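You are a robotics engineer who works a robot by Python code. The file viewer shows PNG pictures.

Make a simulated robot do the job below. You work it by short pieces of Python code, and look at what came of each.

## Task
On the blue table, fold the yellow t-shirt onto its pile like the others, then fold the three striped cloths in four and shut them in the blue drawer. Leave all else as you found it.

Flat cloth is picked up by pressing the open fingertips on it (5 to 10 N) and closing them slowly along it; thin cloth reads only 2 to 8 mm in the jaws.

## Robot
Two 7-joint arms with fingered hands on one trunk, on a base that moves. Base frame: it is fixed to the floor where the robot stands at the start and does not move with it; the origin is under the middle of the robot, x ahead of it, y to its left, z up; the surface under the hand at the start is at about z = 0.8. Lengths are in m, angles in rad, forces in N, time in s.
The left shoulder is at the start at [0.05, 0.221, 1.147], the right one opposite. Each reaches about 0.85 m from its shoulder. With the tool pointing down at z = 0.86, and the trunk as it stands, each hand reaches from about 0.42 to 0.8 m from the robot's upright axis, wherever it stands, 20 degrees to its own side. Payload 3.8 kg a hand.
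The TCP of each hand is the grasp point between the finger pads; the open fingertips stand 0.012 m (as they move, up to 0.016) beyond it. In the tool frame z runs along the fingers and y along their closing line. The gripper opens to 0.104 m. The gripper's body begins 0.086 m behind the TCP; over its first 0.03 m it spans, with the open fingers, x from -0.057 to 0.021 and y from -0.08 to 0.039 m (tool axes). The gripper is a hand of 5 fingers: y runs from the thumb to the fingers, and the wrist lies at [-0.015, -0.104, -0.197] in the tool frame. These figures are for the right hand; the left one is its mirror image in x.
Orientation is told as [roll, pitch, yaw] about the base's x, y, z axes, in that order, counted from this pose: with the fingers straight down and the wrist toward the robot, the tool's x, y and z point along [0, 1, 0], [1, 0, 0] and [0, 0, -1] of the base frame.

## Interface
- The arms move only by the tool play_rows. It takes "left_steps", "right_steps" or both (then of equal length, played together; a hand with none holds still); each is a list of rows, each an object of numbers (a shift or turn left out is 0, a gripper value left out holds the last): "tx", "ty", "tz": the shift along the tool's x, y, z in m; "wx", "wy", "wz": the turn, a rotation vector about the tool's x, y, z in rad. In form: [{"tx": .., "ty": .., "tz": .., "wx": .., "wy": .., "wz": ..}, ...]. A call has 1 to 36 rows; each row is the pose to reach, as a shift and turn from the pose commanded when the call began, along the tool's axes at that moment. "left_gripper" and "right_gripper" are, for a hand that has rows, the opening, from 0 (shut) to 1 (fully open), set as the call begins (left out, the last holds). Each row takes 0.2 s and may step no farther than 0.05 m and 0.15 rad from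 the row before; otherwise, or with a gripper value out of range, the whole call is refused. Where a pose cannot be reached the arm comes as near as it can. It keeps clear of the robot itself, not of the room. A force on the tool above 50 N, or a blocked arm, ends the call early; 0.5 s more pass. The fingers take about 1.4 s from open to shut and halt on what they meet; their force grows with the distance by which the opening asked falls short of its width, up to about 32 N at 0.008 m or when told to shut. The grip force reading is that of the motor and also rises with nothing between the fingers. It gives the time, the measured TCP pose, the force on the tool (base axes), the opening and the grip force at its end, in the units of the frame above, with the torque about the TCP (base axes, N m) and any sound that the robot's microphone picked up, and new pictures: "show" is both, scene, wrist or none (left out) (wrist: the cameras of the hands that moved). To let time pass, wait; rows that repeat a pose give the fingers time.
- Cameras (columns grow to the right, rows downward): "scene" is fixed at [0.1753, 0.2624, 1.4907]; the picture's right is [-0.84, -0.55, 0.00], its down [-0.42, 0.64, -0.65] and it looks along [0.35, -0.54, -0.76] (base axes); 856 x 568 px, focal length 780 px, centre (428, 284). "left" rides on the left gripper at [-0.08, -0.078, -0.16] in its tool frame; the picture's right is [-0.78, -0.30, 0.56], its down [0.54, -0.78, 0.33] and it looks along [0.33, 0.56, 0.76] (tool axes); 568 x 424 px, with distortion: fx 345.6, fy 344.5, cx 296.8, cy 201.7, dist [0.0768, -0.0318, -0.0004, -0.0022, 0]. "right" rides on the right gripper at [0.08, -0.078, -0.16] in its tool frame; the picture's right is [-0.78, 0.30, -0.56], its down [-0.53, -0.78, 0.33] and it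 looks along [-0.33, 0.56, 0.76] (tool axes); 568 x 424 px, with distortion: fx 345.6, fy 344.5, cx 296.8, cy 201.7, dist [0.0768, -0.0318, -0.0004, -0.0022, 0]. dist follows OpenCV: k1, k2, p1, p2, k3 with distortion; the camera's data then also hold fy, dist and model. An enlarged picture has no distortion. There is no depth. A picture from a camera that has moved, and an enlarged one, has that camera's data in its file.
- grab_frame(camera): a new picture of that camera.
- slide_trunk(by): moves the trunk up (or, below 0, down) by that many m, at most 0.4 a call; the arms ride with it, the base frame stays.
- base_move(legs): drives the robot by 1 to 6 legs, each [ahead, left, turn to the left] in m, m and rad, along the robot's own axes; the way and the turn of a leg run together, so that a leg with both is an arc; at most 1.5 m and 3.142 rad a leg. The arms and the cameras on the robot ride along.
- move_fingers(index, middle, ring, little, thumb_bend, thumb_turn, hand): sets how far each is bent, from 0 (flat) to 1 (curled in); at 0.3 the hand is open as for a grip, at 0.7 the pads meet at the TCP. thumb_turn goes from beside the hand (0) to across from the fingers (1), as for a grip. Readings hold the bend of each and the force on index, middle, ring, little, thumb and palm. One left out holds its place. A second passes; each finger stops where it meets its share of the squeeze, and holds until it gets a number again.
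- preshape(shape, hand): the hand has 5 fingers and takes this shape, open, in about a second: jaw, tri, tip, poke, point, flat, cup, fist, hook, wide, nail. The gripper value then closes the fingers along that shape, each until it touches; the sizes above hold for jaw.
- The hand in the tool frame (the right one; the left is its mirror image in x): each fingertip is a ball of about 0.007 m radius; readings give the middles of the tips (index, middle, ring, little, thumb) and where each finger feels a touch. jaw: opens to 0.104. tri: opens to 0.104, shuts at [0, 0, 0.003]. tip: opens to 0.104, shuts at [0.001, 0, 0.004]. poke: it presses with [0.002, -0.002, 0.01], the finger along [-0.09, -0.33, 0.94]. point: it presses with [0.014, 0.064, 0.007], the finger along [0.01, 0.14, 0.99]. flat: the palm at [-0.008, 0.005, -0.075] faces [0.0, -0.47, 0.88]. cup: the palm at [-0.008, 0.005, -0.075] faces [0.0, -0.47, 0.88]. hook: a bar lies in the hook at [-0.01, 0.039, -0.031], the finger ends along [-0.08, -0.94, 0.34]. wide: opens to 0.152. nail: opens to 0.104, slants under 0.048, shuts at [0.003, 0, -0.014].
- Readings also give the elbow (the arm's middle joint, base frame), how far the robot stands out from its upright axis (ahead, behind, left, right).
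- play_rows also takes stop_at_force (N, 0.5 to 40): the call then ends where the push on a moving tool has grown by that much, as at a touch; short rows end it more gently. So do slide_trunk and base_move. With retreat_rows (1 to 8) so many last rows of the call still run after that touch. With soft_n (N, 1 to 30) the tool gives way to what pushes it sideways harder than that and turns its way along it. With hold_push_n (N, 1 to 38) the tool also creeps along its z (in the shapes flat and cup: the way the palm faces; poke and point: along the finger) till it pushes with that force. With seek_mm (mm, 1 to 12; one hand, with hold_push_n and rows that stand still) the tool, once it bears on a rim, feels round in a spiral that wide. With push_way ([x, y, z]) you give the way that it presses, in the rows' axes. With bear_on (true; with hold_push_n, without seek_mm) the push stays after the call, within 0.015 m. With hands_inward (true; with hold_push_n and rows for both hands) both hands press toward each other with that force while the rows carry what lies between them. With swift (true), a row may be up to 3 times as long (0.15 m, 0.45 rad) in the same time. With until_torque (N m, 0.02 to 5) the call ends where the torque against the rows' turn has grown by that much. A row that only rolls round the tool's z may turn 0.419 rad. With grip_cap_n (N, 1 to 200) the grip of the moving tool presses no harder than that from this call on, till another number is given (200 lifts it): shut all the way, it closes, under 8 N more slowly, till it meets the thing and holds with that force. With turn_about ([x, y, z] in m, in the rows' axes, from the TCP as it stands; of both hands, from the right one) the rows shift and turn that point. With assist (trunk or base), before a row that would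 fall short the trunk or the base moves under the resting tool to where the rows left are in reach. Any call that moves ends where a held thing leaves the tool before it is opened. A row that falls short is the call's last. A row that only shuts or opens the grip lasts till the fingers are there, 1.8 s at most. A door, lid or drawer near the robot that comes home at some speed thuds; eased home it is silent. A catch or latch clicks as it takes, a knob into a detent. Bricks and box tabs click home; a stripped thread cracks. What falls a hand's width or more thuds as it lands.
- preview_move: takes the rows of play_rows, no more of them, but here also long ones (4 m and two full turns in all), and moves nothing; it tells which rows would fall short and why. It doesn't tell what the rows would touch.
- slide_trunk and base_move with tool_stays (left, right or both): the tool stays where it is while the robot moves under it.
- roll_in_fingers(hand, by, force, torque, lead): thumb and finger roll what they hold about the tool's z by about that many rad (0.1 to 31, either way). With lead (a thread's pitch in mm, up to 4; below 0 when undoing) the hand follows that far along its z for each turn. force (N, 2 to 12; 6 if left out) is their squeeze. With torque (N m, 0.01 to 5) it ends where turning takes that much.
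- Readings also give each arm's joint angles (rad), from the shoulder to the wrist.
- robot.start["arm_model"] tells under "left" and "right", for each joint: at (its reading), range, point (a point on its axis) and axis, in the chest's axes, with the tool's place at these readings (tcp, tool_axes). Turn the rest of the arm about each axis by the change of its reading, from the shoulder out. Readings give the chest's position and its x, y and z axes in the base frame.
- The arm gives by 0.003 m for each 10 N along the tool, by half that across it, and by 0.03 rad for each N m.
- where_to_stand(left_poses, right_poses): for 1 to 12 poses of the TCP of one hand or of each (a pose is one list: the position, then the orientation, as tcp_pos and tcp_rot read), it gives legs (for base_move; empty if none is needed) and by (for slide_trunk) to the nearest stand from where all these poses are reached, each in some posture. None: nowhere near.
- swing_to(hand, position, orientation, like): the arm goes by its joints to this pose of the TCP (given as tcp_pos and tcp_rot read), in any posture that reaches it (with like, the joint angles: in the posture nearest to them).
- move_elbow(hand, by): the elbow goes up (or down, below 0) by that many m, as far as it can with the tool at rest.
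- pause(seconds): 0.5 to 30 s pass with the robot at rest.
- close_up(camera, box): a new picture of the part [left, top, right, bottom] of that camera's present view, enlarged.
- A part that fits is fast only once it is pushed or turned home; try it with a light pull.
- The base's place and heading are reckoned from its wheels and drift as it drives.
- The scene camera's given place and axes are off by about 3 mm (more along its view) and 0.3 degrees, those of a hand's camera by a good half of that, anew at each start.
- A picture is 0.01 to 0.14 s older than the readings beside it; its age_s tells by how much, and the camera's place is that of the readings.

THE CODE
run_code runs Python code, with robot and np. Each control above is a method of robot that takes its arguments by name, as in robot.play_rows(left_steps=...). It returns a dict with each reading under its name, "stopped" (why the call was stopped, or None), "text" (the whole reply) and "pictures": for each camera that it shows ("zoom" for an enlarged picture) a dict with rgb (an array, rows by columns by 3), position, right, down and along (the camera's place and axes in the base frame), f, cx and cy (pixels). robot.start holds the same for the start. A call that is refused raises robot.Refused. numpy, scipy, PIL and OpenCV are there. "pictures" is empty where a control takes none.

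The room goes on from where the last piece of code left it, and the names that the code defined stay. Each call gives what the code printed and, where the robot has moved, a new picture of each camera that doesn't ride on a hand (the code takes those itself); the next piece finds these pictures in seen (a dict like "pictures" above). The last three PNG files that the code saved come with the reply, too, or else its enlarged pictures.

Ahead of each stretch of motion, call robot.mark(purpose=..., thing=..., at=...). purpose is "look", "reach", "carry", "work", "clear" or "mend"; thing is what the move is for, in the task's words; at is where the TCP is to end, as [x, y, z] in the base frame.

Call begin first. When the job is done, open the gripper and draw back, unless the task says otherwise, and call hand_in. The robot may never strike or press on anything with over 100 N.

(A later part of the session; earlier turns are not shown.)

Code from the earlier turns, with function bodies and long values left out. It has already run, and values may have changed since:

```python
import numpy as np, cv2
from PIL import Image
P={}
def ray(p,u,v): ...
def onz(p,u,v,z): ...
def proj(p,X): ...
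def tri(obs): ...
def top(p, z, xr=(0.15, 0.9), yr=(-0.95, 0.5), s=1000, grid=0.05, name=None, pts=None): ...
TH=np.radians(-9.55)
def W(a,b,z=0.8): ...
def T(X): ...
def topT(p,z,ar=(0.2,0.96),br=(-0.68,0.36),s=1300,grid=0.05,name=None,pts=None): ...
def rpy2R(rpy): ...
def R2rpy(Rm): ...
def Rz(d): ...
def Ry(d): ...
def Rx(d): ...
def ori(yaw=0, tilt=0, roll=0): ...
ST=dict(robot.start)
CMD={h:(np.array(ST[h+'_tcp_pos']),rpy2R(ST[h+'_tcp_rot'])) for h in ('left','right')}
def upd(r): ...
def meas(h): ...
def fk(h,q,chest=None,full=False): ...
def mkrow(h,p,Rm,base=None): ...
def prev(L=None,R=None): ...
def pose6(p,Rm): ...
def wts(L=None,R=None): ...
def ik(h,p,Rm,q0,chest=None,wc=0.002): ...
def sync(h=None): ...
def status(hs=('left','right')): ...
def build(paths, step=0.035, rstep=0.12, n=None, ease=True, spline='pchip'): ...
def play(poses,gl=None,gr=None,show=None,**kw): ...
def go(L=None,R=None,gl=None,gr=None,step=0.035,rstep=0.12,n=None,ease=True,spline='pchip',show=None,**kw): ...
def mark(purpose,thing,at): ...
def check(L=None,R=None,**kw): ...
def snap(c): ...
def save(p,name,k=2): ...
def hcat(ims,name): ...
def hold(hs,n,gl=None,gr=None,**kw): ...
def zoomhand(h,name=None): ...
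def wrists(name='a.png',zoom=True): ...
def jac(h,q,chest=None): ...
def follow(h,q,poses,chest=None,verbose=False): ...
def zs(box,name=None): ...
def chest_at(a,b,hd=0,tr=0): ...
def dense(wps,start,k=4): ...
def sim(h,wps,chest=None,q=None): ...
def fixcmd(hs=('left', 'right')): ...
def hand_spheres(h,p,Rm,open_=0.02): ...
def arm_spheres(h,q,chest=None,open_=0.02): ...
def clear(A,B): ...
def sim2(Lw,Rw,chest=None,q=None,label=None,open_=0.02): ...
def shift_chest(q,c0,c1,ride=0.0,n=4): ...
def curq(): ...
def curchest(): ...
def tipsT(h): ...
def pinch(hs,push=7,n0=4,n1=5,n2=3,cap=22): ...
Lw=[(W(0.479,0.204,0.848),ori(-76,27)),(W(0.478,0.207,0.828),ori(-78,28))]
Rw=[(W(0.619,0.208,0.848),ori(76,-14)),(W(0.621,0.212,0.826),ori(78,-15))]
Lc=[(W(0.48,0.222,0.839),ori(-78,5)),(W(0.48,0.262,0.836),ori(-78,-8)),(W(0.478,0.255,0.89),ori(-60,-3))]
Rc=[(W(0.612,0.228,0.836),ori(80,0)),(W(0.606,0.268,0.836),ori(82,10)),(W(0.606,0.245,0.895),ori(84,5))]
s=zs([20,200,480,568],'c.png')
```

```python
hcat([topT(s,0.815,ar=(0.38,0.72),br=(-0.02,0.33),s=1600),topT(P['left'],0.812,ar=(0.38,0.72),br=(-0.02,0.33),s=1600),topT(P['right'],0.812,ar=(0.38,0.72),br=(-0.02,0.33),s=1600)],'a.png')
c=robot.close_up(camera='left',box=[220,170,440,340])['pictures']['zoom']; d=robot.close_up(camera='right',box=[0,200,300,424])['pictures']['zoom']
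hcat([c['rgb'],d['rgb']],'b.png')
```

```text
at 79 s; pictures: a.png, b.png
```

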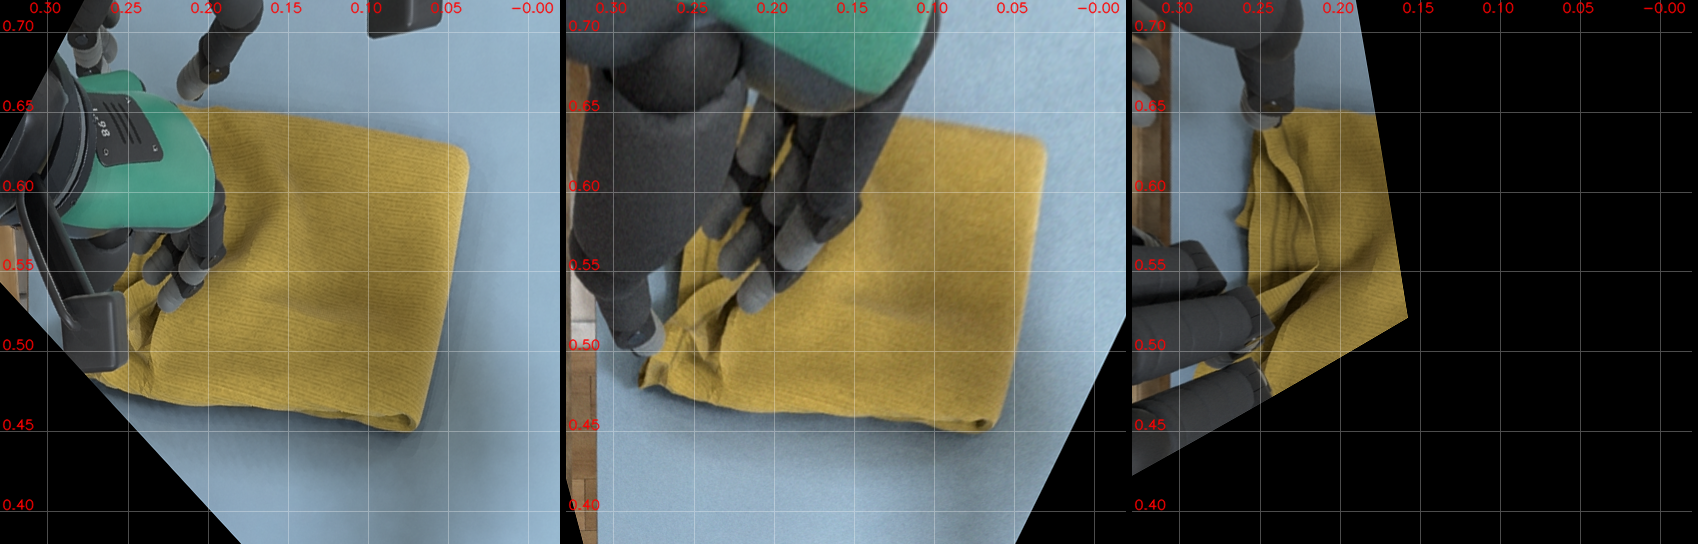

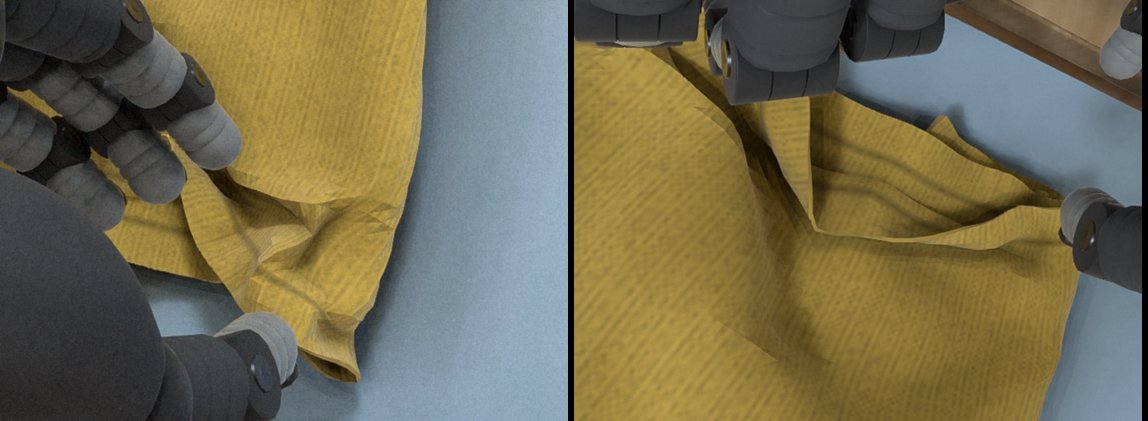

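```python
def pair(c,z,ang,d,yl,yr,tl=0,tr_=0,rl=0,rr=0):
    # c: middle (a,b); ang: yaw of the packet's axis; left is on the axis' left
    n=np.array([-np.sin(np.radians(ang)),np.cos(np.radians(ang))])
    pl=np.array(c)+n*d/2; pr=np.array(c)-n*d/2
    return (W(pl[0],pl[1],z),ori(ang+yl,tl,rl)),(W(pr[0],pr[1],z),ori(ang+yr,tr_,rr))
pL=(0.468,0.082);pR=(0.607,0.048)
for yl in (0,10):
  Lw=[(W(0.47,0.15,0.89),ori(-25,0)),(W(*pL,0.86),ori(yl,4)),(W(*pL,0.812),ori(yl,4))]
  Rw=[(W(0.607,0.13,0.89),ori(82,5)),(W(*pR,0.86),ori(82,4)),(W(*pR,0.812),ori(82,4))]
  q1=sim2(Lw,Rw,label=f'pick {yl}',open_=0.035)
  for tr in (0.1,0.15):
   for (ba,bb,hd) in [(-0.09,-0.27,0),(-0.09,-0.22,-15),(-0.09,-0.33,0)]:
    ch=chest_at(0.007,0.079,0,tr); q2=shift_chest(q1,curchest(),ch,ride=tr+0.08)
    # start of the laying, as seen from the present stand
    rel=Rz(-hd)[:2,:2]@(np.array([0.27,-0.331])-[ba,bb]); c1=np.array([0.007,0.079])+rel
    a_,b_=pair((0.5,0.05),1.07,50,0.143,-70,5); c_,d_=pair(c1,1.09,-hd,0.143,-62,15)
    q3=sim2([a_,c_],[b_,d_],ch,q2,f'   turn tr{tr} {ba,bb,hd}')
    ch2=chest_at(ba,bb,hd,tr)
    ws=[pair((0.275,-0.331),1.05,0,0.143,-62,15),pair((0.40,-0.331),0.985,0,0.143,-62,15,0,-8),pair((0.51,-0.331),0.86,0,0.143,-65,12,0,-20,-15,0)]
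    sim2([w[0] for w in ws],[w[1] for w in ws],ch2,q3,'        lay')
```

```text
pick 0 l: err 0.000@1 marg 0.22 j4@0 elb [0.34 0.43 0.98] | r: err 0.000@0 marg 0.54 j2@0 elb [ 0.35 -0.28  1.  ] |  clear (0.048, 4, 3) @ 0
   turn tr0.1 (-0.09, -0.27, 0) l: err 0.000@0 marg 0.32 j4@1 elb [0.27 0.44 1.22] | r: err 0.000@0 marg 0.04 j4@1 elb [ 0.28 -0.27  1.23] |  clear (0.048, 11, 11) @ 1
        lay l: err 0.031@2 marg 0.19 j4@2 elb [ 0.19 -0.04  1.15] | r: err 0.000@2 marg 0.05 j4@0 elb [ 0.2  -0.55  1.19] |  clear (0.057, 6, 11) @ 2
   turn tr0.1 (-0.09, -0.22, -15) l: err 0.000@0 marg 0.19 j4@1 elb [0.27 0.44 1.22] | r: err 0.000@0 marg 0.23 j4@1 elb [ 0.28 -0.27  1.23] |  clear (0.056, 11, 11) @ 1
        lay l: err 0.000@2 marg 0.20 j4@0 elb [0.25 0.01 1.14] | r: err 0.028@2 marg 0.16 j4@2 elb [ 0.14 -0.47  1.18] |  clear (0.06, 11, 11) @ 1
   turn tr0.1 (-0.09, -0.33, 0) l: err 0.000@1 marg 0.26 j4@1 elb [0.27 0.44 1.22] | r: err 0.000@0 marg 0.10 j4@1 elb [ 0.28 -0.27  1.23] |  clear (0.048, 11, 11) @ 1
        lay l: err 0.020@2 marg -0.00 j4@2 elb [ 0.18 -0.03  1.16] | r: err 0.000@2 marg 0.11 j4@0 elb [ 0.2  -0.56  1.19] |  clear (0.06, 11, 11) @ 1
   turn tr0.15 (-0.09, -0.27, 0) l: err 0.000@0 marg 0.31 j4@1 elb [0.27 0.44 1.26] | r: err 0.000@0 marg 0.03 j4@1 elb [ 0.28 -0.26  1.27] |  clear (0.048, 11, 11) @ 1
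        lay l: err 0.047@2 marg 0.18 j4@2 elb [ 0.18 -0.05  1.17] | r: err 0.000@2 marg 0.07 j4@0 elb [ 0.19 -0.52  1.21] |  clear (0.049, 6, 11) @ 2
   turn tr0.15 (-0.09, -0.22, -15) l: err 0.000@1 marg 0.18 j4@1 elb [0.27 0.44 1.26] | r: err 0.000@0 marg 0.23 j4@1 elb [ 0.28 -0.26  1.27] |  clear (0.056, 11, 11) @ 1
        lay l: err 0.000@2 marg 0.04 j4@2 elb [ 0.24 -0.05  1.18] | r: err 0.044@2 marg 0.19 j4@2 elb [ 0.14 -0.48  1.21] |  clear (0.06, 11, 11) @ 1
   turn tr0.15 (-0.09, -0.33, 0) l: err 0.000@1 marg 0.26 j4@1 elb [0.27 0.44 1.26] | r: err 0.000@0 marg 0.10 j4@1 elb [ 0.28 -0.26  1.27] |  clear (0.048, 11, 11) @ 1
        lay l: err 0.048@2 marg 0.29 j4@0 elb [ 0.18 -0.06  1.18] | r: err 0.000@2 marg 0.05 j4@2 elb [ 0.19 -0.51  1.2 ] |  clear (0.046, 6, 11) @ 2
pick 10 l: err 0.000@0 marg 0.12 j6@1 elb [0.35 0.4  0.98] | r: err 0.000@0 marg 0.54 j2@0 elb [ 0.35 -0.28  1.  ] |  clear (0.048, 4, 3) @ 0
   turn tr0.1 (-0.09, -0.27, 0) l: err 0.000@0 marg 0.32 j4@1 elb [0.27 0.43 1.22] | r: err 0.000@0 marg 0.04 j4@1 elb [ 0.28 -0.27  1.23] |  clear (0.048, 11, 11) @ 1
        lay l: err 0.031@2 marg 0.19 j4@2 elb [ 0.19 -0.04  1.15] | r: err 0.000@2 marg 0.05 j4@0 elb [ 0.2  -0.55  1.19] |  clear (0.057, 6, 11) @ 2
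   turn tr0.1 (-0.09, -0.22, -15) l: err 0.000@0 marg 0.19 j4@1 elb [0.27 0.43 1.22] | r: err 0.000@0 marg 0.23 j4@1 elb [ 0.28 -0.27  1.23] |  clear (0.056, 11, 11) @ 1
        lay l: err 0.000@2 marg 0.20 j4@0 elb [0.25 0.01 1.14] | r: err 0.028@2 marg 0.16 j4@2 elb [ 0.14 -0.47  1.18] |  clear (0.06, 11, 11) @ 1
   turn tr0.1 (-0.09, -0.33, 0) l: err 0.000@0 marg 0.26 j4@1 elb [0.27 0.43 1.22] | r: err 0.000@0 marg 0.10 j4@1 elb [ 0.28 -0.27  1.23] |  clear (0.048, 11, 11) @ 1
        lay l: err 0.020@2 marg -0.00 j4@2 elb [ 0.18 -0.03  1.16] | r: err 0.000@2 marg 0.11 j4@0 elb [ 0.2  -0.56  1.19] |  clear (0.06, 11, 11) @ 1
   turn tr0.15 (-0.09, -0.27, 0) l: err 0.000@0 marg 0.31 j4@1 elb [0.27 0.43 1.26] | r: err 0.000@0 marg 0.03 j4@1 elb [ 0.28 -0.26  1.27] |  clear (0.048, 11, 11) @ 1
        lay l: err 0.047@2 marg 0.18 j4@2 elb [ 0.18 -0.05  1.17] | r: err 0.000@2 marg 0.07 j4@0 elb [ 0.19 -0.52  1.21] |  clear (0.049, 6, 11) @ 2
   turn tr0.15 (-0.09, -0.22, -15) l: err 0.000@0 marg 0.18 j4@1 elb [0.27 0.43 1.26] | r: err 0.000@0 marg 0.23 j4@1 elb [ 0.28 -0.26  1.27] |  clear (0.056, 11, 11) @ 1
        lay l: err 0.000@2 marg 0.04 j4@2 elb [ 0.24 -0.05  1.18] | r: err 0.044@2 marg 0.19 j4@2 elb [ 0.14 -0.48  1.21] |  clear (0.06, 11, 11) @ 1
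   turn tr0.15 (-0.09, -0.33, 0) l: err 0.000@1 marg 0.26 j4@1 elb [0.27 0.43 1.26] | r: err 0.000@0 marg 0.10 j4@1 elb [ 0.28 -0.26  1.27] |  clear (0.048, 11, 11) @ 1
        lay l: err 0.048@2 marg 0.29 j4@2 elb [ 0.18 -0.06  1.18] | r: err 0.000@2 marg 0.05 j4@2 elb [ 0.19 -0.51  1.2 ] |  clear (0.046, 6, 11) @ 2
at 79 s; pictures: none, as the robot has not moved
```

```python
oL=ori(2,4); oR=ori(82,4)
Lw=[(W(0.47,0.15,0.89),ori(-25,0)),(W(0.467,0.083,0.86),oL)]
Rw=[(W(0.607,0.13,0.89),ori(82,5)),(W(0.607,0.048,0.86),oR)]
mark('reach','yellow t-shirt',W(0.467,0.083,0.815))
go(L=Lw,R=Rw,gl=0.3,gr=0.3,step=0.035); status(); wrists('a.png',False); s=zs([20,200,480,568],'b.png')
hcat([topT(P['left'],0.81,ar=(0.38,0.68),br=(-0.03,0.3),s=1800,pts=tipsT('left')),topT(P['right'],0.81,ar=(0.38,0.68),br=(-0.03,0.3),s=1800,pts=tipsT('right'))],'c.png')
```

```text
left T [0.4672 0.0835 0.8599] cmd [0.467 0.083 0.86 ] yaw/tilt/roll [ 1.9  3.7 -0.1] F [-0.   0.2 -0.2] w 0.0319 gf 0.1 ff [0.0, 0.1, 0.1, 0.0, 0.0, 0.0] q [1.583, 0.52, -1.381, 2.21, 0.716, -1.778, 1.539]
right T [0.6071 0.0488 0.8597] cmd [0.607 0.048 0.86 ] yaw/tilt/roll [82.   3.8 -0.3] F [2.2 3.  0.2] w 0.0331 gf 0.0 ff [0.1, 0.1, 0.1, 0.0, 0.0, 0.0] q [1.691, 0.574, -1.382, 1.354, 1.897, -1.103, -0.754]
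t 81.5 stopped None base [0.0073 0.0789] 0.38 chest [0.0489 0.0763 1.0647] bow 14.6 [-0.145, 0.312]
at 81 s; pictures: scene, a.png, b.png, c.png
```

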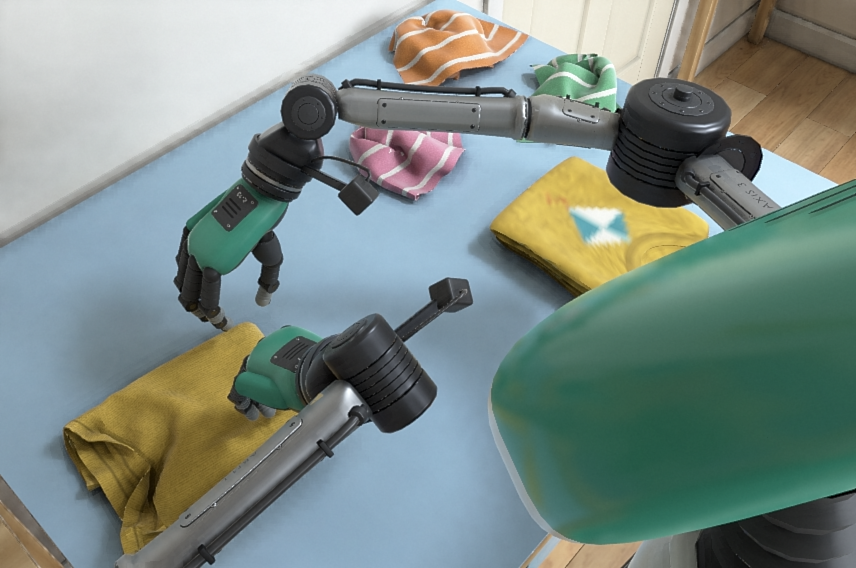

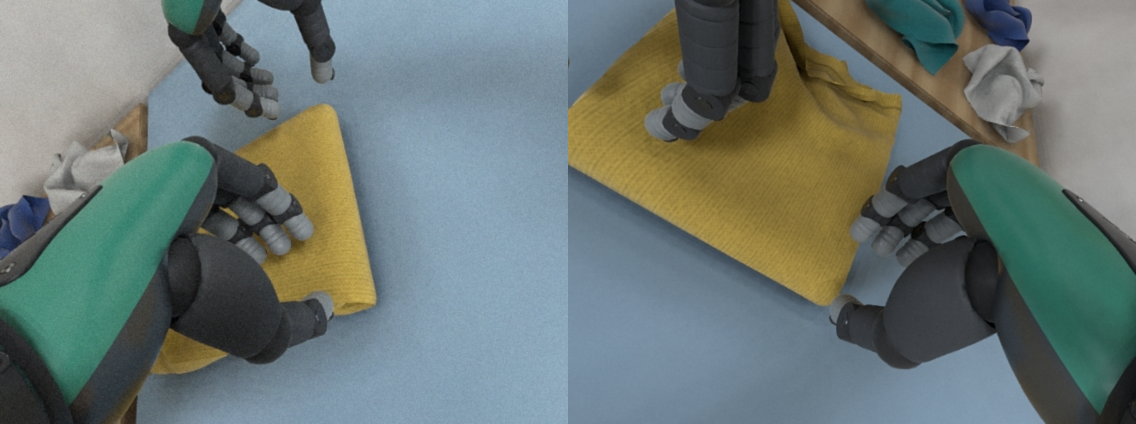

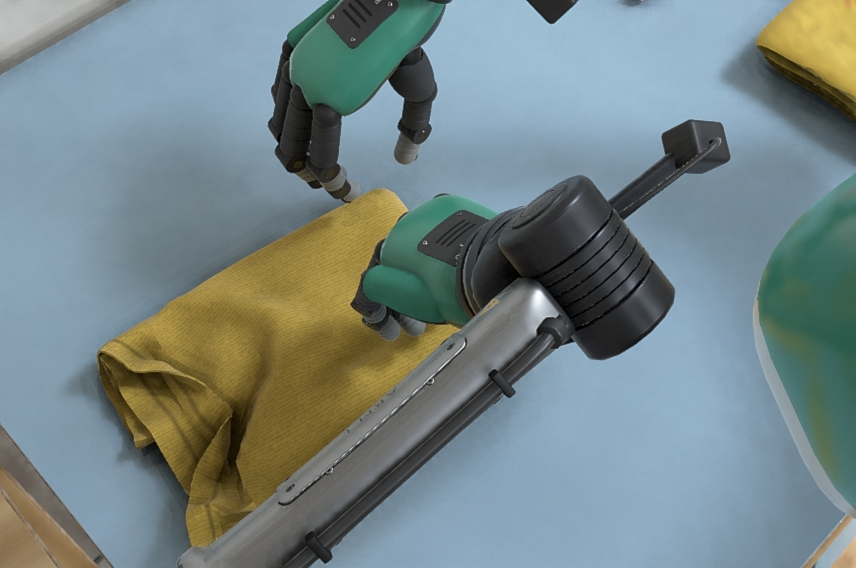

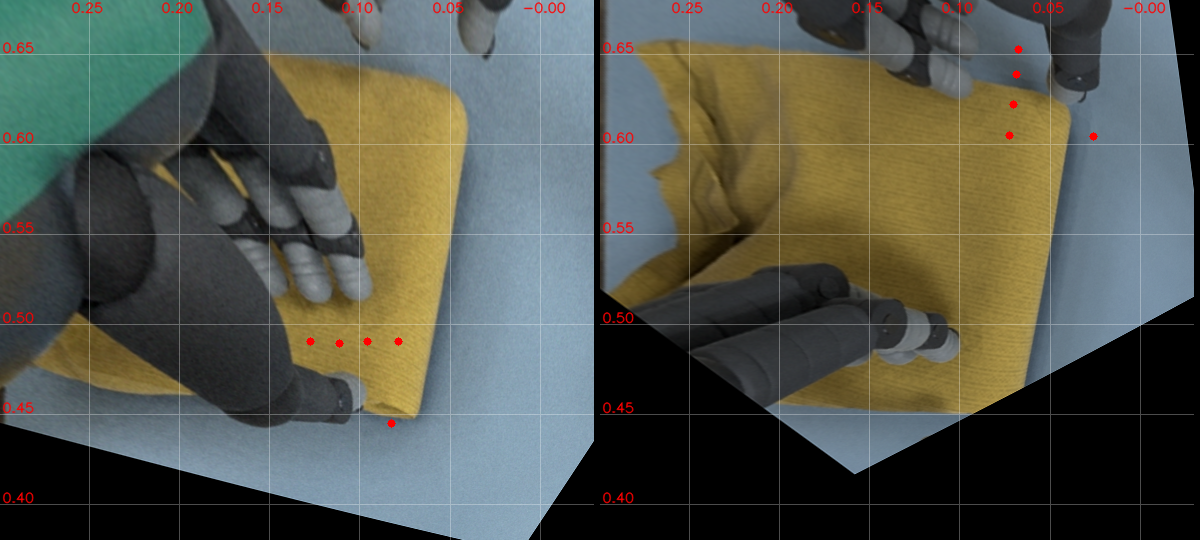

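```python
def pinch2(shift,push=7,n0=4,n1=5,n2=3,cap=24):
    # shift: {hand: metres along the tool's y (level) that the TCP follows while the grip shuts}
    hs=list(shift); g=dict(gl=0 if 'left' in hs else None,gr=0 if 'right' in hs else None)
    if n0: hold(hs,n0,hold_push_n=push); status(hs)
    ps={}
    for h in hs:
        p,Rm=CMD[h]; y=Rm[:,1].copy(); y[2]=0; y/=np.linalg.norm(y)
        ps[h]=[(p+y*shift[h]*min(1,(k+1)/(n1-1)),Rm) for k in range(n1)]
    play(ps,hold_push_n=push,grip_cap_n=7,**g); print('  widths',[ST[h+'_gripper_width'] for h in hs])
    hold(hs,n2,hold_push_n=push-1,grip_cap_n=cap,**g); status(hs); fixcmd(hs)
go(L=[(W(0.463,0.084,0.824),oL)],R=[(W(0.602,0.051,0.823),oR)],step=0.015)
mark('work','yellow t-shirt',W(0.473,0.084,0.812))
pinch2({'left':0.010,'right':0.010},n0=5); wrists()
```

```text
left T [0.464  0.0842 0.8169] cmd [0.464  0.0842 0.8169] yaw/tilt/roll [ 1.9  4.  -0.1] F [0.1 0.  4.9] w 0.0315 gf 0.0 ff [0.1, 0.0, 0.1, 0.1, 0.1, 0.0] q [1.51, 0.536, -1.459, 2.208, 0.599, -1.721, 1.567]
right T [0.602  0.0522 0.8158] cmd [0.602  0.0522 0.8158] yaw/tilt/roll [82.   4.1 -0.5] F [2.  2.9 5.2] w 0.03 gf 0.1 ff [0.1, 0.0, 0.1, 0.0, 0.0, 0.0] q [1.609, 0.574, -1.393, 1.367, 1.855, -1.035, -0.78]
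t 84.2 stopped None base [0.0073 0.0789] 0.38 chest [0.0477 0.0759 1.065 ] bow 14.6 [-0.145, 0.312]
  widths [0.0, 0.0061]
left T [0.4745 0.0852 0.8178] cmd [0.4745 0.0852 0.8178] yaw/tilt/roll [ 1.9  4.  -0.1] F [1.  0.7 6.3] w 0.0 gf 24.2 ff [0.1, 0.0, 0.0, 0.1, 0.1, 0.0] q [1.511, 0.538, -1.45, 2.178, 0.604, -1.7, 1.543]
right T [0.6029 0.0624 0.8164] cmd [0.6029 0.0624 0.8164] yaw/tilt/roll [82.   3.9 -0.4] F [1.4 2.7 5.8] w 0.0 gf 24.3 ff [0.1, 0.0, 0.1, 0.1, 0.1, 0.0] q [1.613, 0.546, -1.395, 1.349, 1.845, -1.033, -0.764]
t 87.0 stopped None base [0.0072 0.0789] 0.38 chest [0.0476 0.0759 1.0649] bow 14.6 [-0.145, 0.312]
at 88 s; pictures: scene, a.png
```

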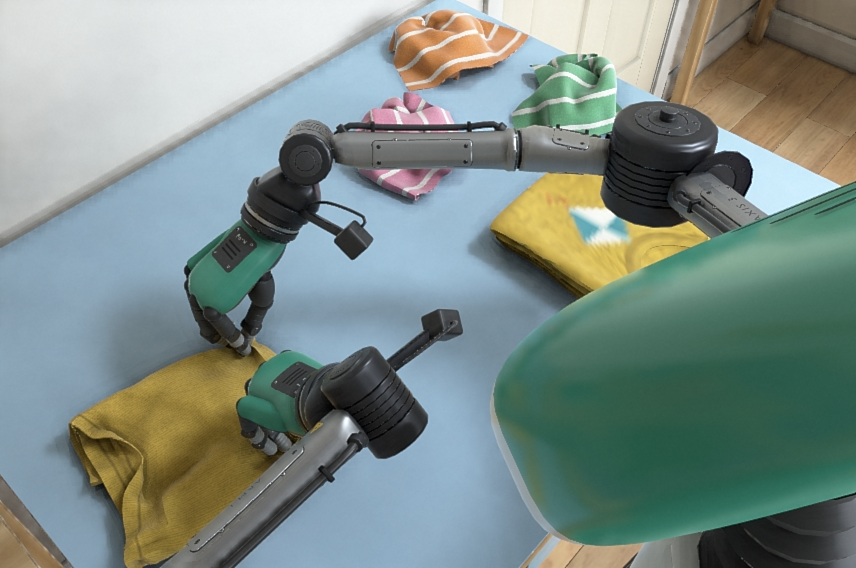

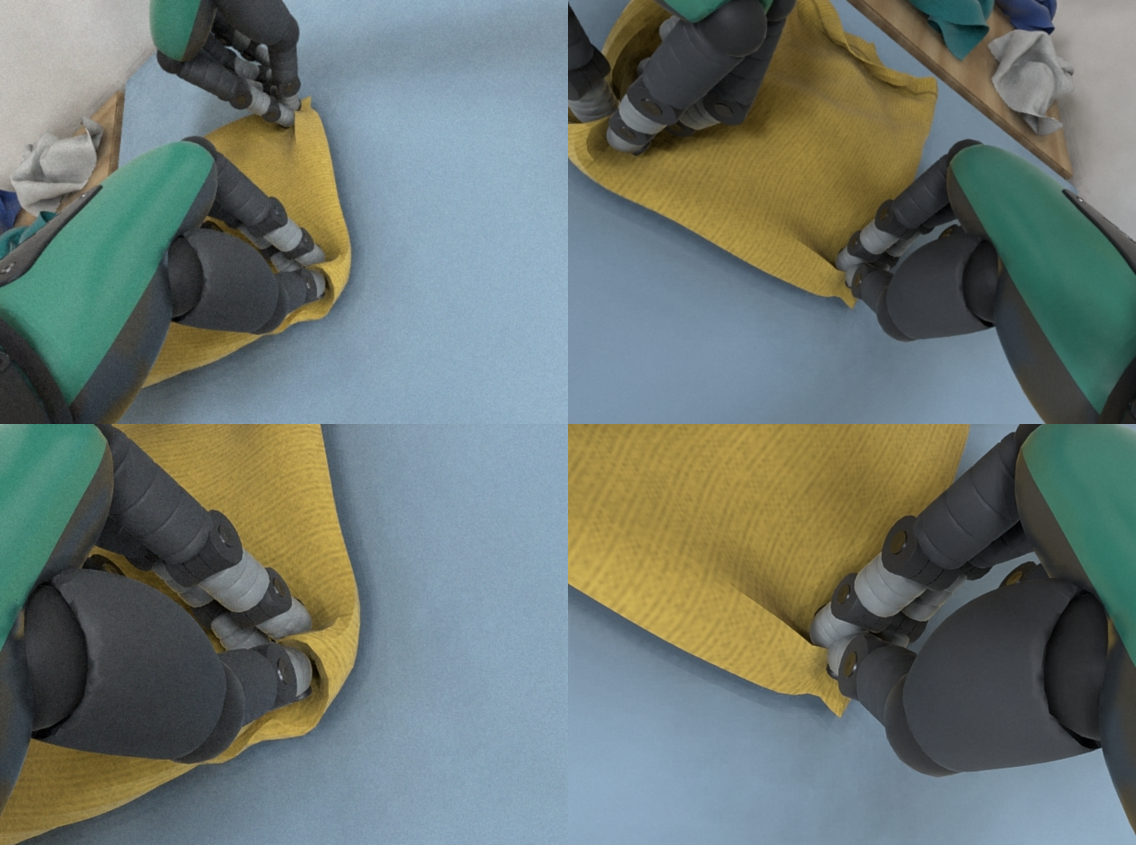

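```python
mark('carry','yellow t-shirt',W(0.475,0.09,0.885))
go(L=[(W(0.474,0.093,0.885),ori(-3,0))],R=[(W(0.606,0.069,0.885),ori(82,0))],step=0.015); status(); wrists(); zs([20,200,480,568],'b.png');
```

```text
left T [0.4747 0.0928 0.8853] cmd [0.474 0.093 0.885] yaw/tilt/roll [-2.8 -0.1 -0.2] F [ 0.8 -0.2 -0.4] w 0.0 gf 23.8 ff [0.1, 0.0, 0.1, 0.0, 0.1, 0.1] q [1.6, 0.567, -1.285, 2.178, 0.853, -1.73, 1.386]
right T [0.6063 0.0681 0.8842] cmd [0.606 0.069 0.885] yaw/tilt/roll [82.3  0.3  0.2] F [ 1.1  2.8 -0.4] w 0.0 gf 24.5 ff [0.1, 0.0, 0.0, 0.1, 0.0, 0.0] q [1.735, 0.483, -1.358, 1.297, 1.845, -1.19, -0.679]
t 90.1 stopped None base [0.0073 0.0789] 0.38 chest [0.0482 0.0761 1.0662] bow 14.5 [-0.145, 0.312]
at 90 s; pictures: scene, a.png, b.png
```

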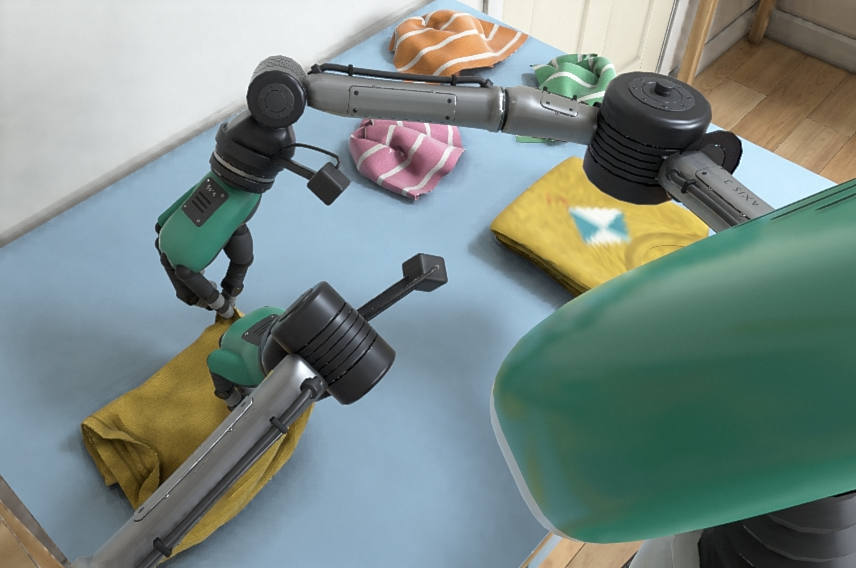

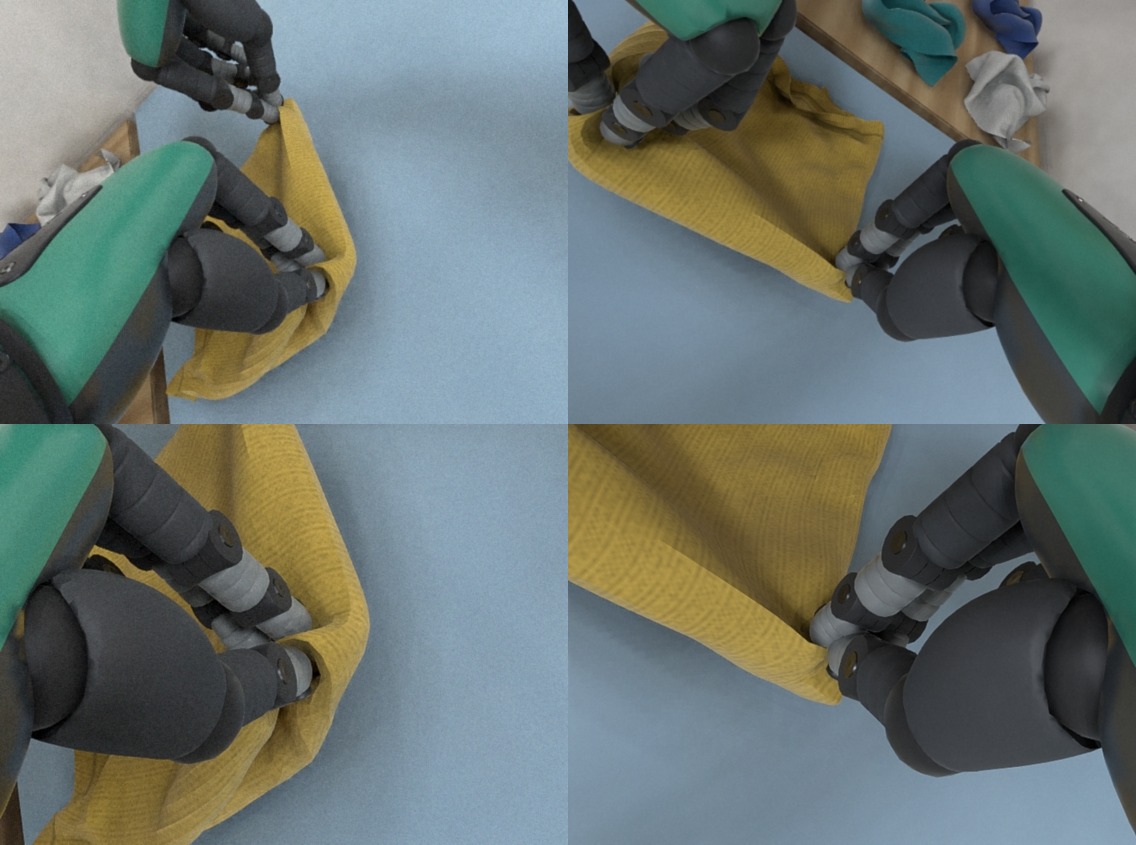

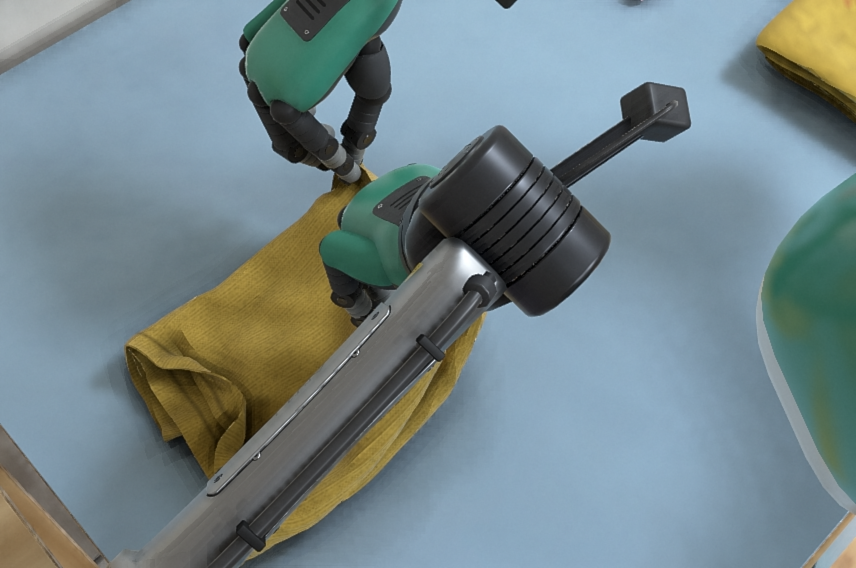

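```python
ch=chest_at(0.007,0.079,0,0.1); q2=shift_chest(curq(),curchest(),ch,ride=0.18)
ba,bb,hd=-0.075,-0.28,-6
rel=Rz(-hd)[:2,:2]@(np.array([0.275,-0.331])-[ba,bb]); c1=np.array([0.007,0.079])+rel; print(c1)
a_,b_=pair((0.48,0.065),1.085,40,0.136,-72,8); c_,d_=pair(c1,1.10,-hd,0.136,-65,13)
q3=sim2([a_,c_],[b_,d_],ch,q2,'turn')
ws=[pair((0.275,-0.331),1.05,0,0.136,-65,13),pair((0.40,-0.331),0.985,0,0.136,-65,13,0,-8),pair((0.51,-0.331),0.86,0,0.136,-68,10,0,-20,-15,0)]
sim2([w[0] for w in ws],[w[1] for w in ws],chest_at(ba,bb,hd,0.1),q3,'lay')
mark('carry','yellow t-shirt',c_[0])
r=upd(robot.slide_trunk(by=0.18)); sync(); status()
check(L=[a_,c_],R=[b_,d_])
wrists('a.png',False); zs([0,150,480,568],'b.png');
```

```text
[0.3604 0.0649]
turn l: err 0.000@0 marg 0.21 j4@1 elb [0.26 0.46 1.22] | r: err 0.000@0 marg 0.10 j4@1 elb [ 0.28 -0.27  1.25] |  clear (0.053, 11, 11) @ 1
lay l: err 0.000@2 marg 0.16 j4@2 elb [ 0.23 -0.06  1.15] | r: err 0.000@2 marg 0.09 j4@0 elb [ 0.19 -0.54  1.18] |  clear (0.056, 11, 11) @ 1
left T [0.4745 0.0931 1.0638] cmd [0.4745 0.0931 1.0638] yaw/tilt/roll [-2.8 -0.4  0.1] F [ 0.6 -0.4 -0.6] w 0.0 gf 24.0 ff [0.1, 0.0, 0.1, 0.0, 0.0, 0.0] q [1.066, 0.407, -0.984, 1.981, 0.572, -1.791, 1.045]
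right T [0.6064 0.0682 1.0625] cmd [0.6064 0.0682 1.0625] yaw/tilt/roll [82.  -0.1  0.1] F [1.2 3.  0. ] w 0.0 gf 23.9 ff [0.0, 0.0, 0.1, 0.0, 0.0, 0.0] q [1.304, 0.157, -0.784, 0.887, 1.344, -1.475, -0.887]
t 92.8 stopped None base [0.0072 0.0789] 0.38 chest [-0.01    0.0756  1.253 ] bow 2.8 [-0.325, 0.132]
11 rows; every row is in reach
at 94 s; pictures: scene, a.png, b.png
```

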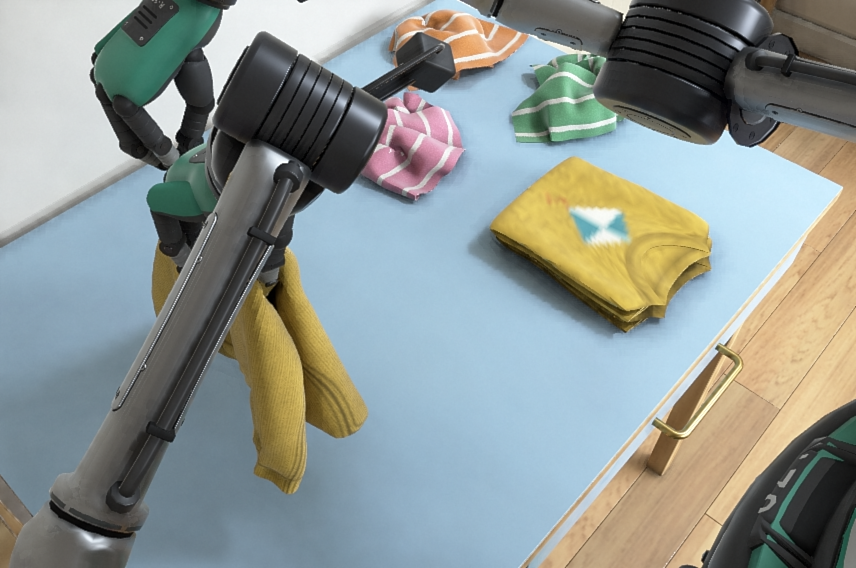

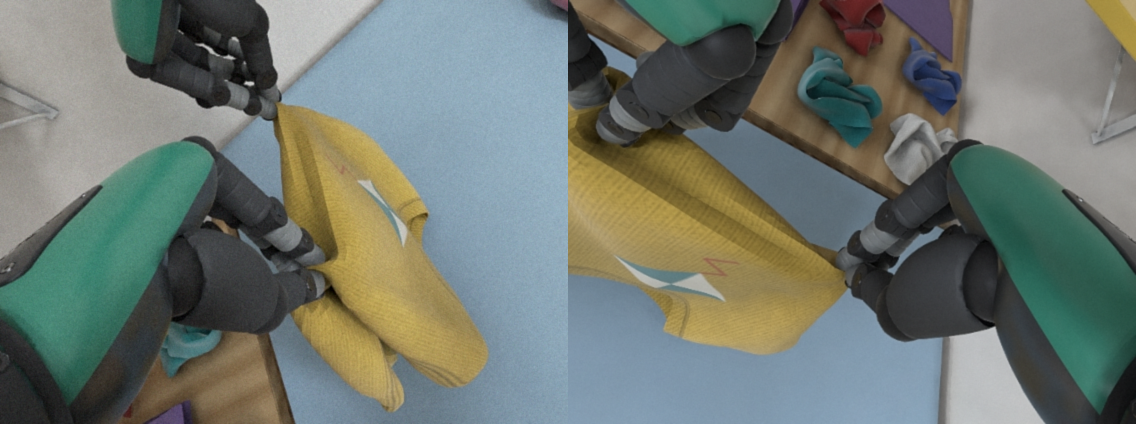

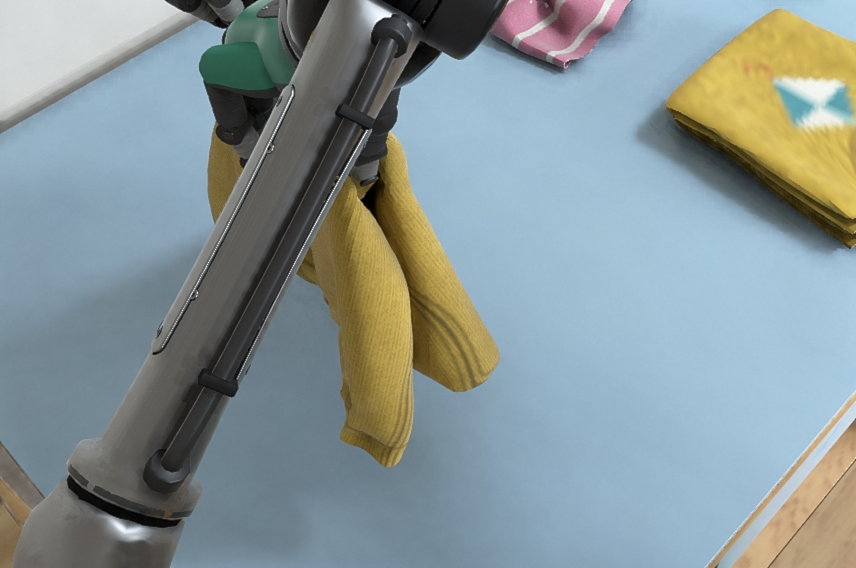

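```python
def basepose():
    x,y,h=ST['robot x, y, heading']; t=T([x,y,0]); return t[0],t[1],np.degrees(h-TH)
def leg_to(a,b,hd):
    a0,b0,h0=basepose(); dth=np.radians(hd-h0)
    d=Rz(-(h0+(hd-h0)/2))[:2,:2]@np.array([a-a0,b-b0])
    k=1 if abs(dth)<1e-6 else (dth/2)/np.sin(dth/2)
    return [float(d[0]*k),float(d[1]*k),float(dth)]
go(L=[a_,c_],R=[b_,d_],step=0.022,rstep=0.085); status()
wrists('a.png',False); snap('scene'); save(P['scene'],'b.png',1)
mark('carry','yellow t-shirt',W(0.275,-0.263,1.10))
print(leg_to(ba,bb,hd))
r=upd(robot.base_move(legs=[leg_to(ba,bb,hd)])); sync(); status()
wrists('c.png',False)
```

```text
left T [0.3529 0.132  1.1004] cmd [0.3533 0.1325 1.1   ] yaw/tilt/roll [-58.9   0.3   0.3] F [-0.3 -0.5 -0.5] w 0.0 gf 24.4 ff [0.0, 0.0, 0.0, 0.1, 0.0, 0.0] q [0.906, 0.785, -0.689, 2.354, 1.258, -1.499, 0.227]
right T [ 0.3664 -0.0029  1.1012] cmd [ 0.3675 -0.0028  1.1   ] yaw/tilt/roll [18.9 -0.1  0.3] F [ 0.4  2.2 -0.5] w 0.0 gf 24.1 ff [0.0, 0.0, 0.1, 0.0, 0.0, 0.1] q [0.92, 0.737, -0.735, 2.466, 0.874, -1.806, 0.918]
t 98.1 stopped None base [0.0073 0.0789] 0.38 chest [-0.011   0.0755  1.2546] bow 2.7 [-0.325, 0.132]
[-0.06465795720005015, -0.36269598157395366, -0.11139869868511826]
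left T [ 0.2762 -0.2573  1.1009] cmd [ 0.2762 -0.2573  1.1009] yaw/tilt/roll [-64.8  -0.1   0.1] F [-0.5 -1.3 -0.3] w 0.0 gf 24.0 ff [0.0, 0.0, 0.0, 0.1, 0.1, 0.1] q [0.911, 0.782, -0.689, 2.351, 1.264, -1.506, 0.229]
right T [ 0.2765 -0.3933  1.1012] cmd [ 0.2765 -0.3933  1.1012] yaw/tilt/roll [13.2  0.2  0.4] F [ 0.4  1.8 -0.5] w 0.0 gf 23.6 ff [0.0, 0.0, 0.0, 0.1, 0.0, 0.1] q [0.92, 0.738, -0.735, 2.466, 0.873, -1.803, 0.915]
t 101.6 stopped None base [-0.0748 -0.274 ] -5.46 chest [-0.0912 -0.2767  1.2543] bow 2.7 [-0.325, 0.131]
at 102 s; pictures: scene, a.png, b.png, c.png
```

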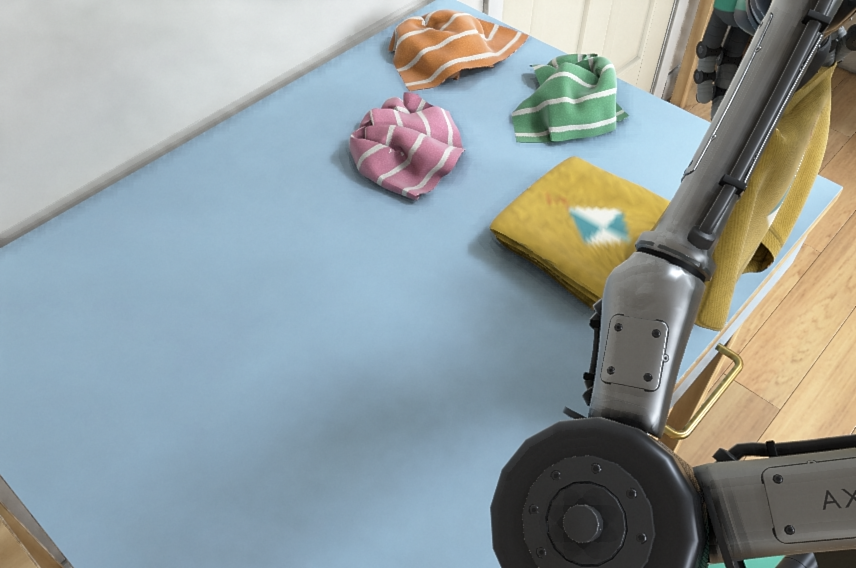

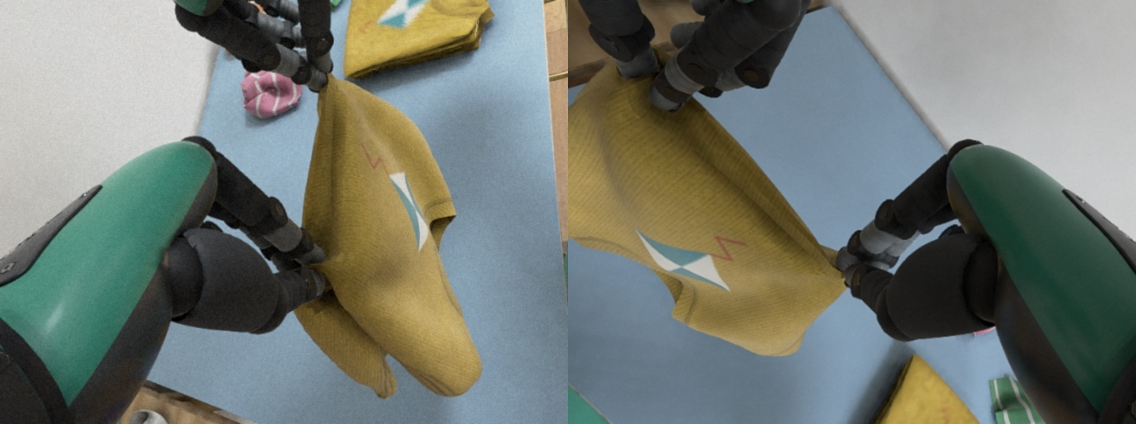

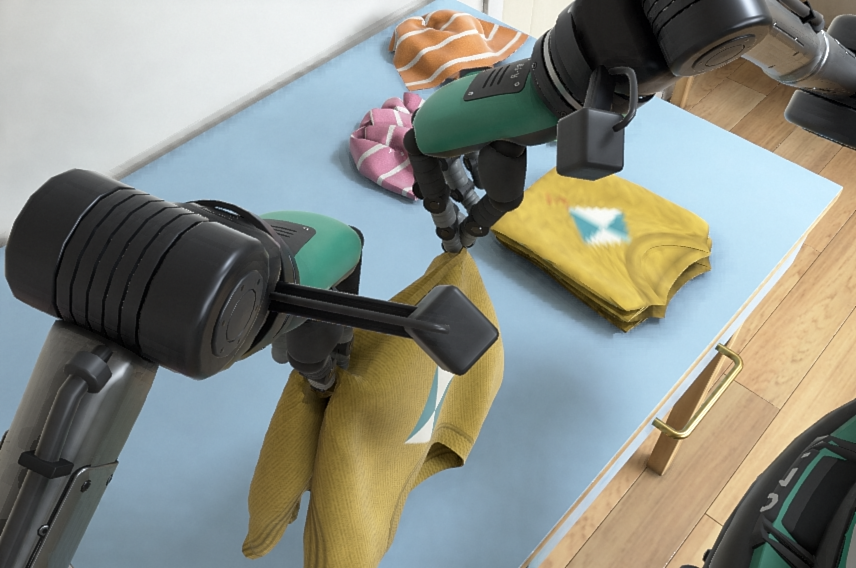

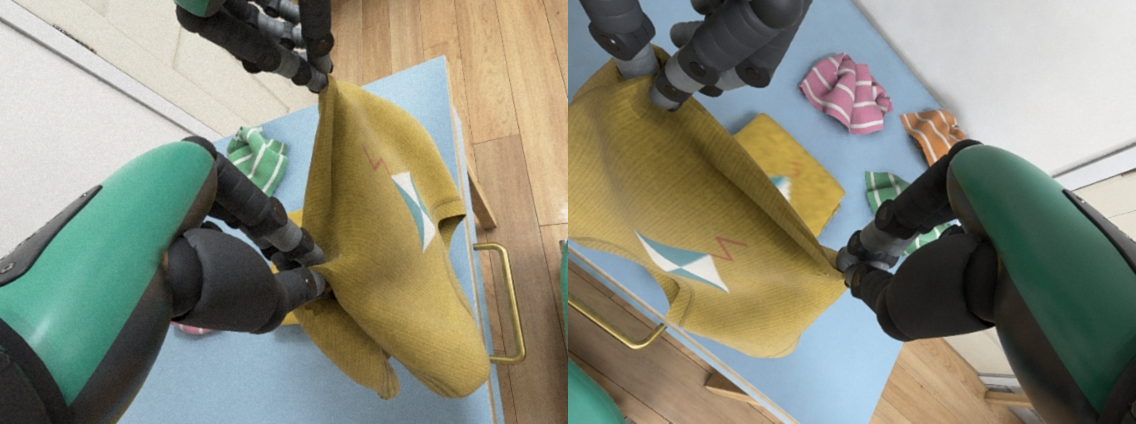

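```python
l,rr,s=P['left'],P['right'],snap('scene')
zl=robot.close_up(camera='left',box=[270,150,568,424])['pictures']['zoom']; zr=robot.close_up(camera='right',box=[0,170,320,424])['pictures']['zoom']
def big(p,k=1.5): return np.array(Image.fromarray(p['rgb']).resize((int(p['rgb'].shape[1]*k),int(p['rgb'].shape[0]*k)),Image.LANCZOS))
hcat([big(zl),big(zr)],'a.png')
hcat([topT(l,0.80,ar=(0.15,0.95),br=(-0.68,-0.05),s=1000),topT(rr,0.80,ar=(0.15,0.95),br=(-0.68,-0.05),s=1000)],'b.png')
zs([640,40,856,360],'c.png');
print('collar R',tri([(l,466,213),(rr,672-568,318)]))
print('print bottom tip',tri([(l,423,252),(rr,636-568,230)]),'top',tri([(l,391,174),(rr,729-568,293)]))
```

```text
collar R (array([ 0.1671, -0.3775,  0.8968]), [0.005371170325968634, 0.005371170325968603])
print bottom tip (array([ 0.1932, -0.3205,  0.9935]), [0.002956425075163764, 0.0029564250751638052]) top (array([ 0.1956, -0.394 ,  0.9918]), [0.004995221079391986, 0.004995221079391985])
at 104 s; pictures: a.png, b.png, c.png
```

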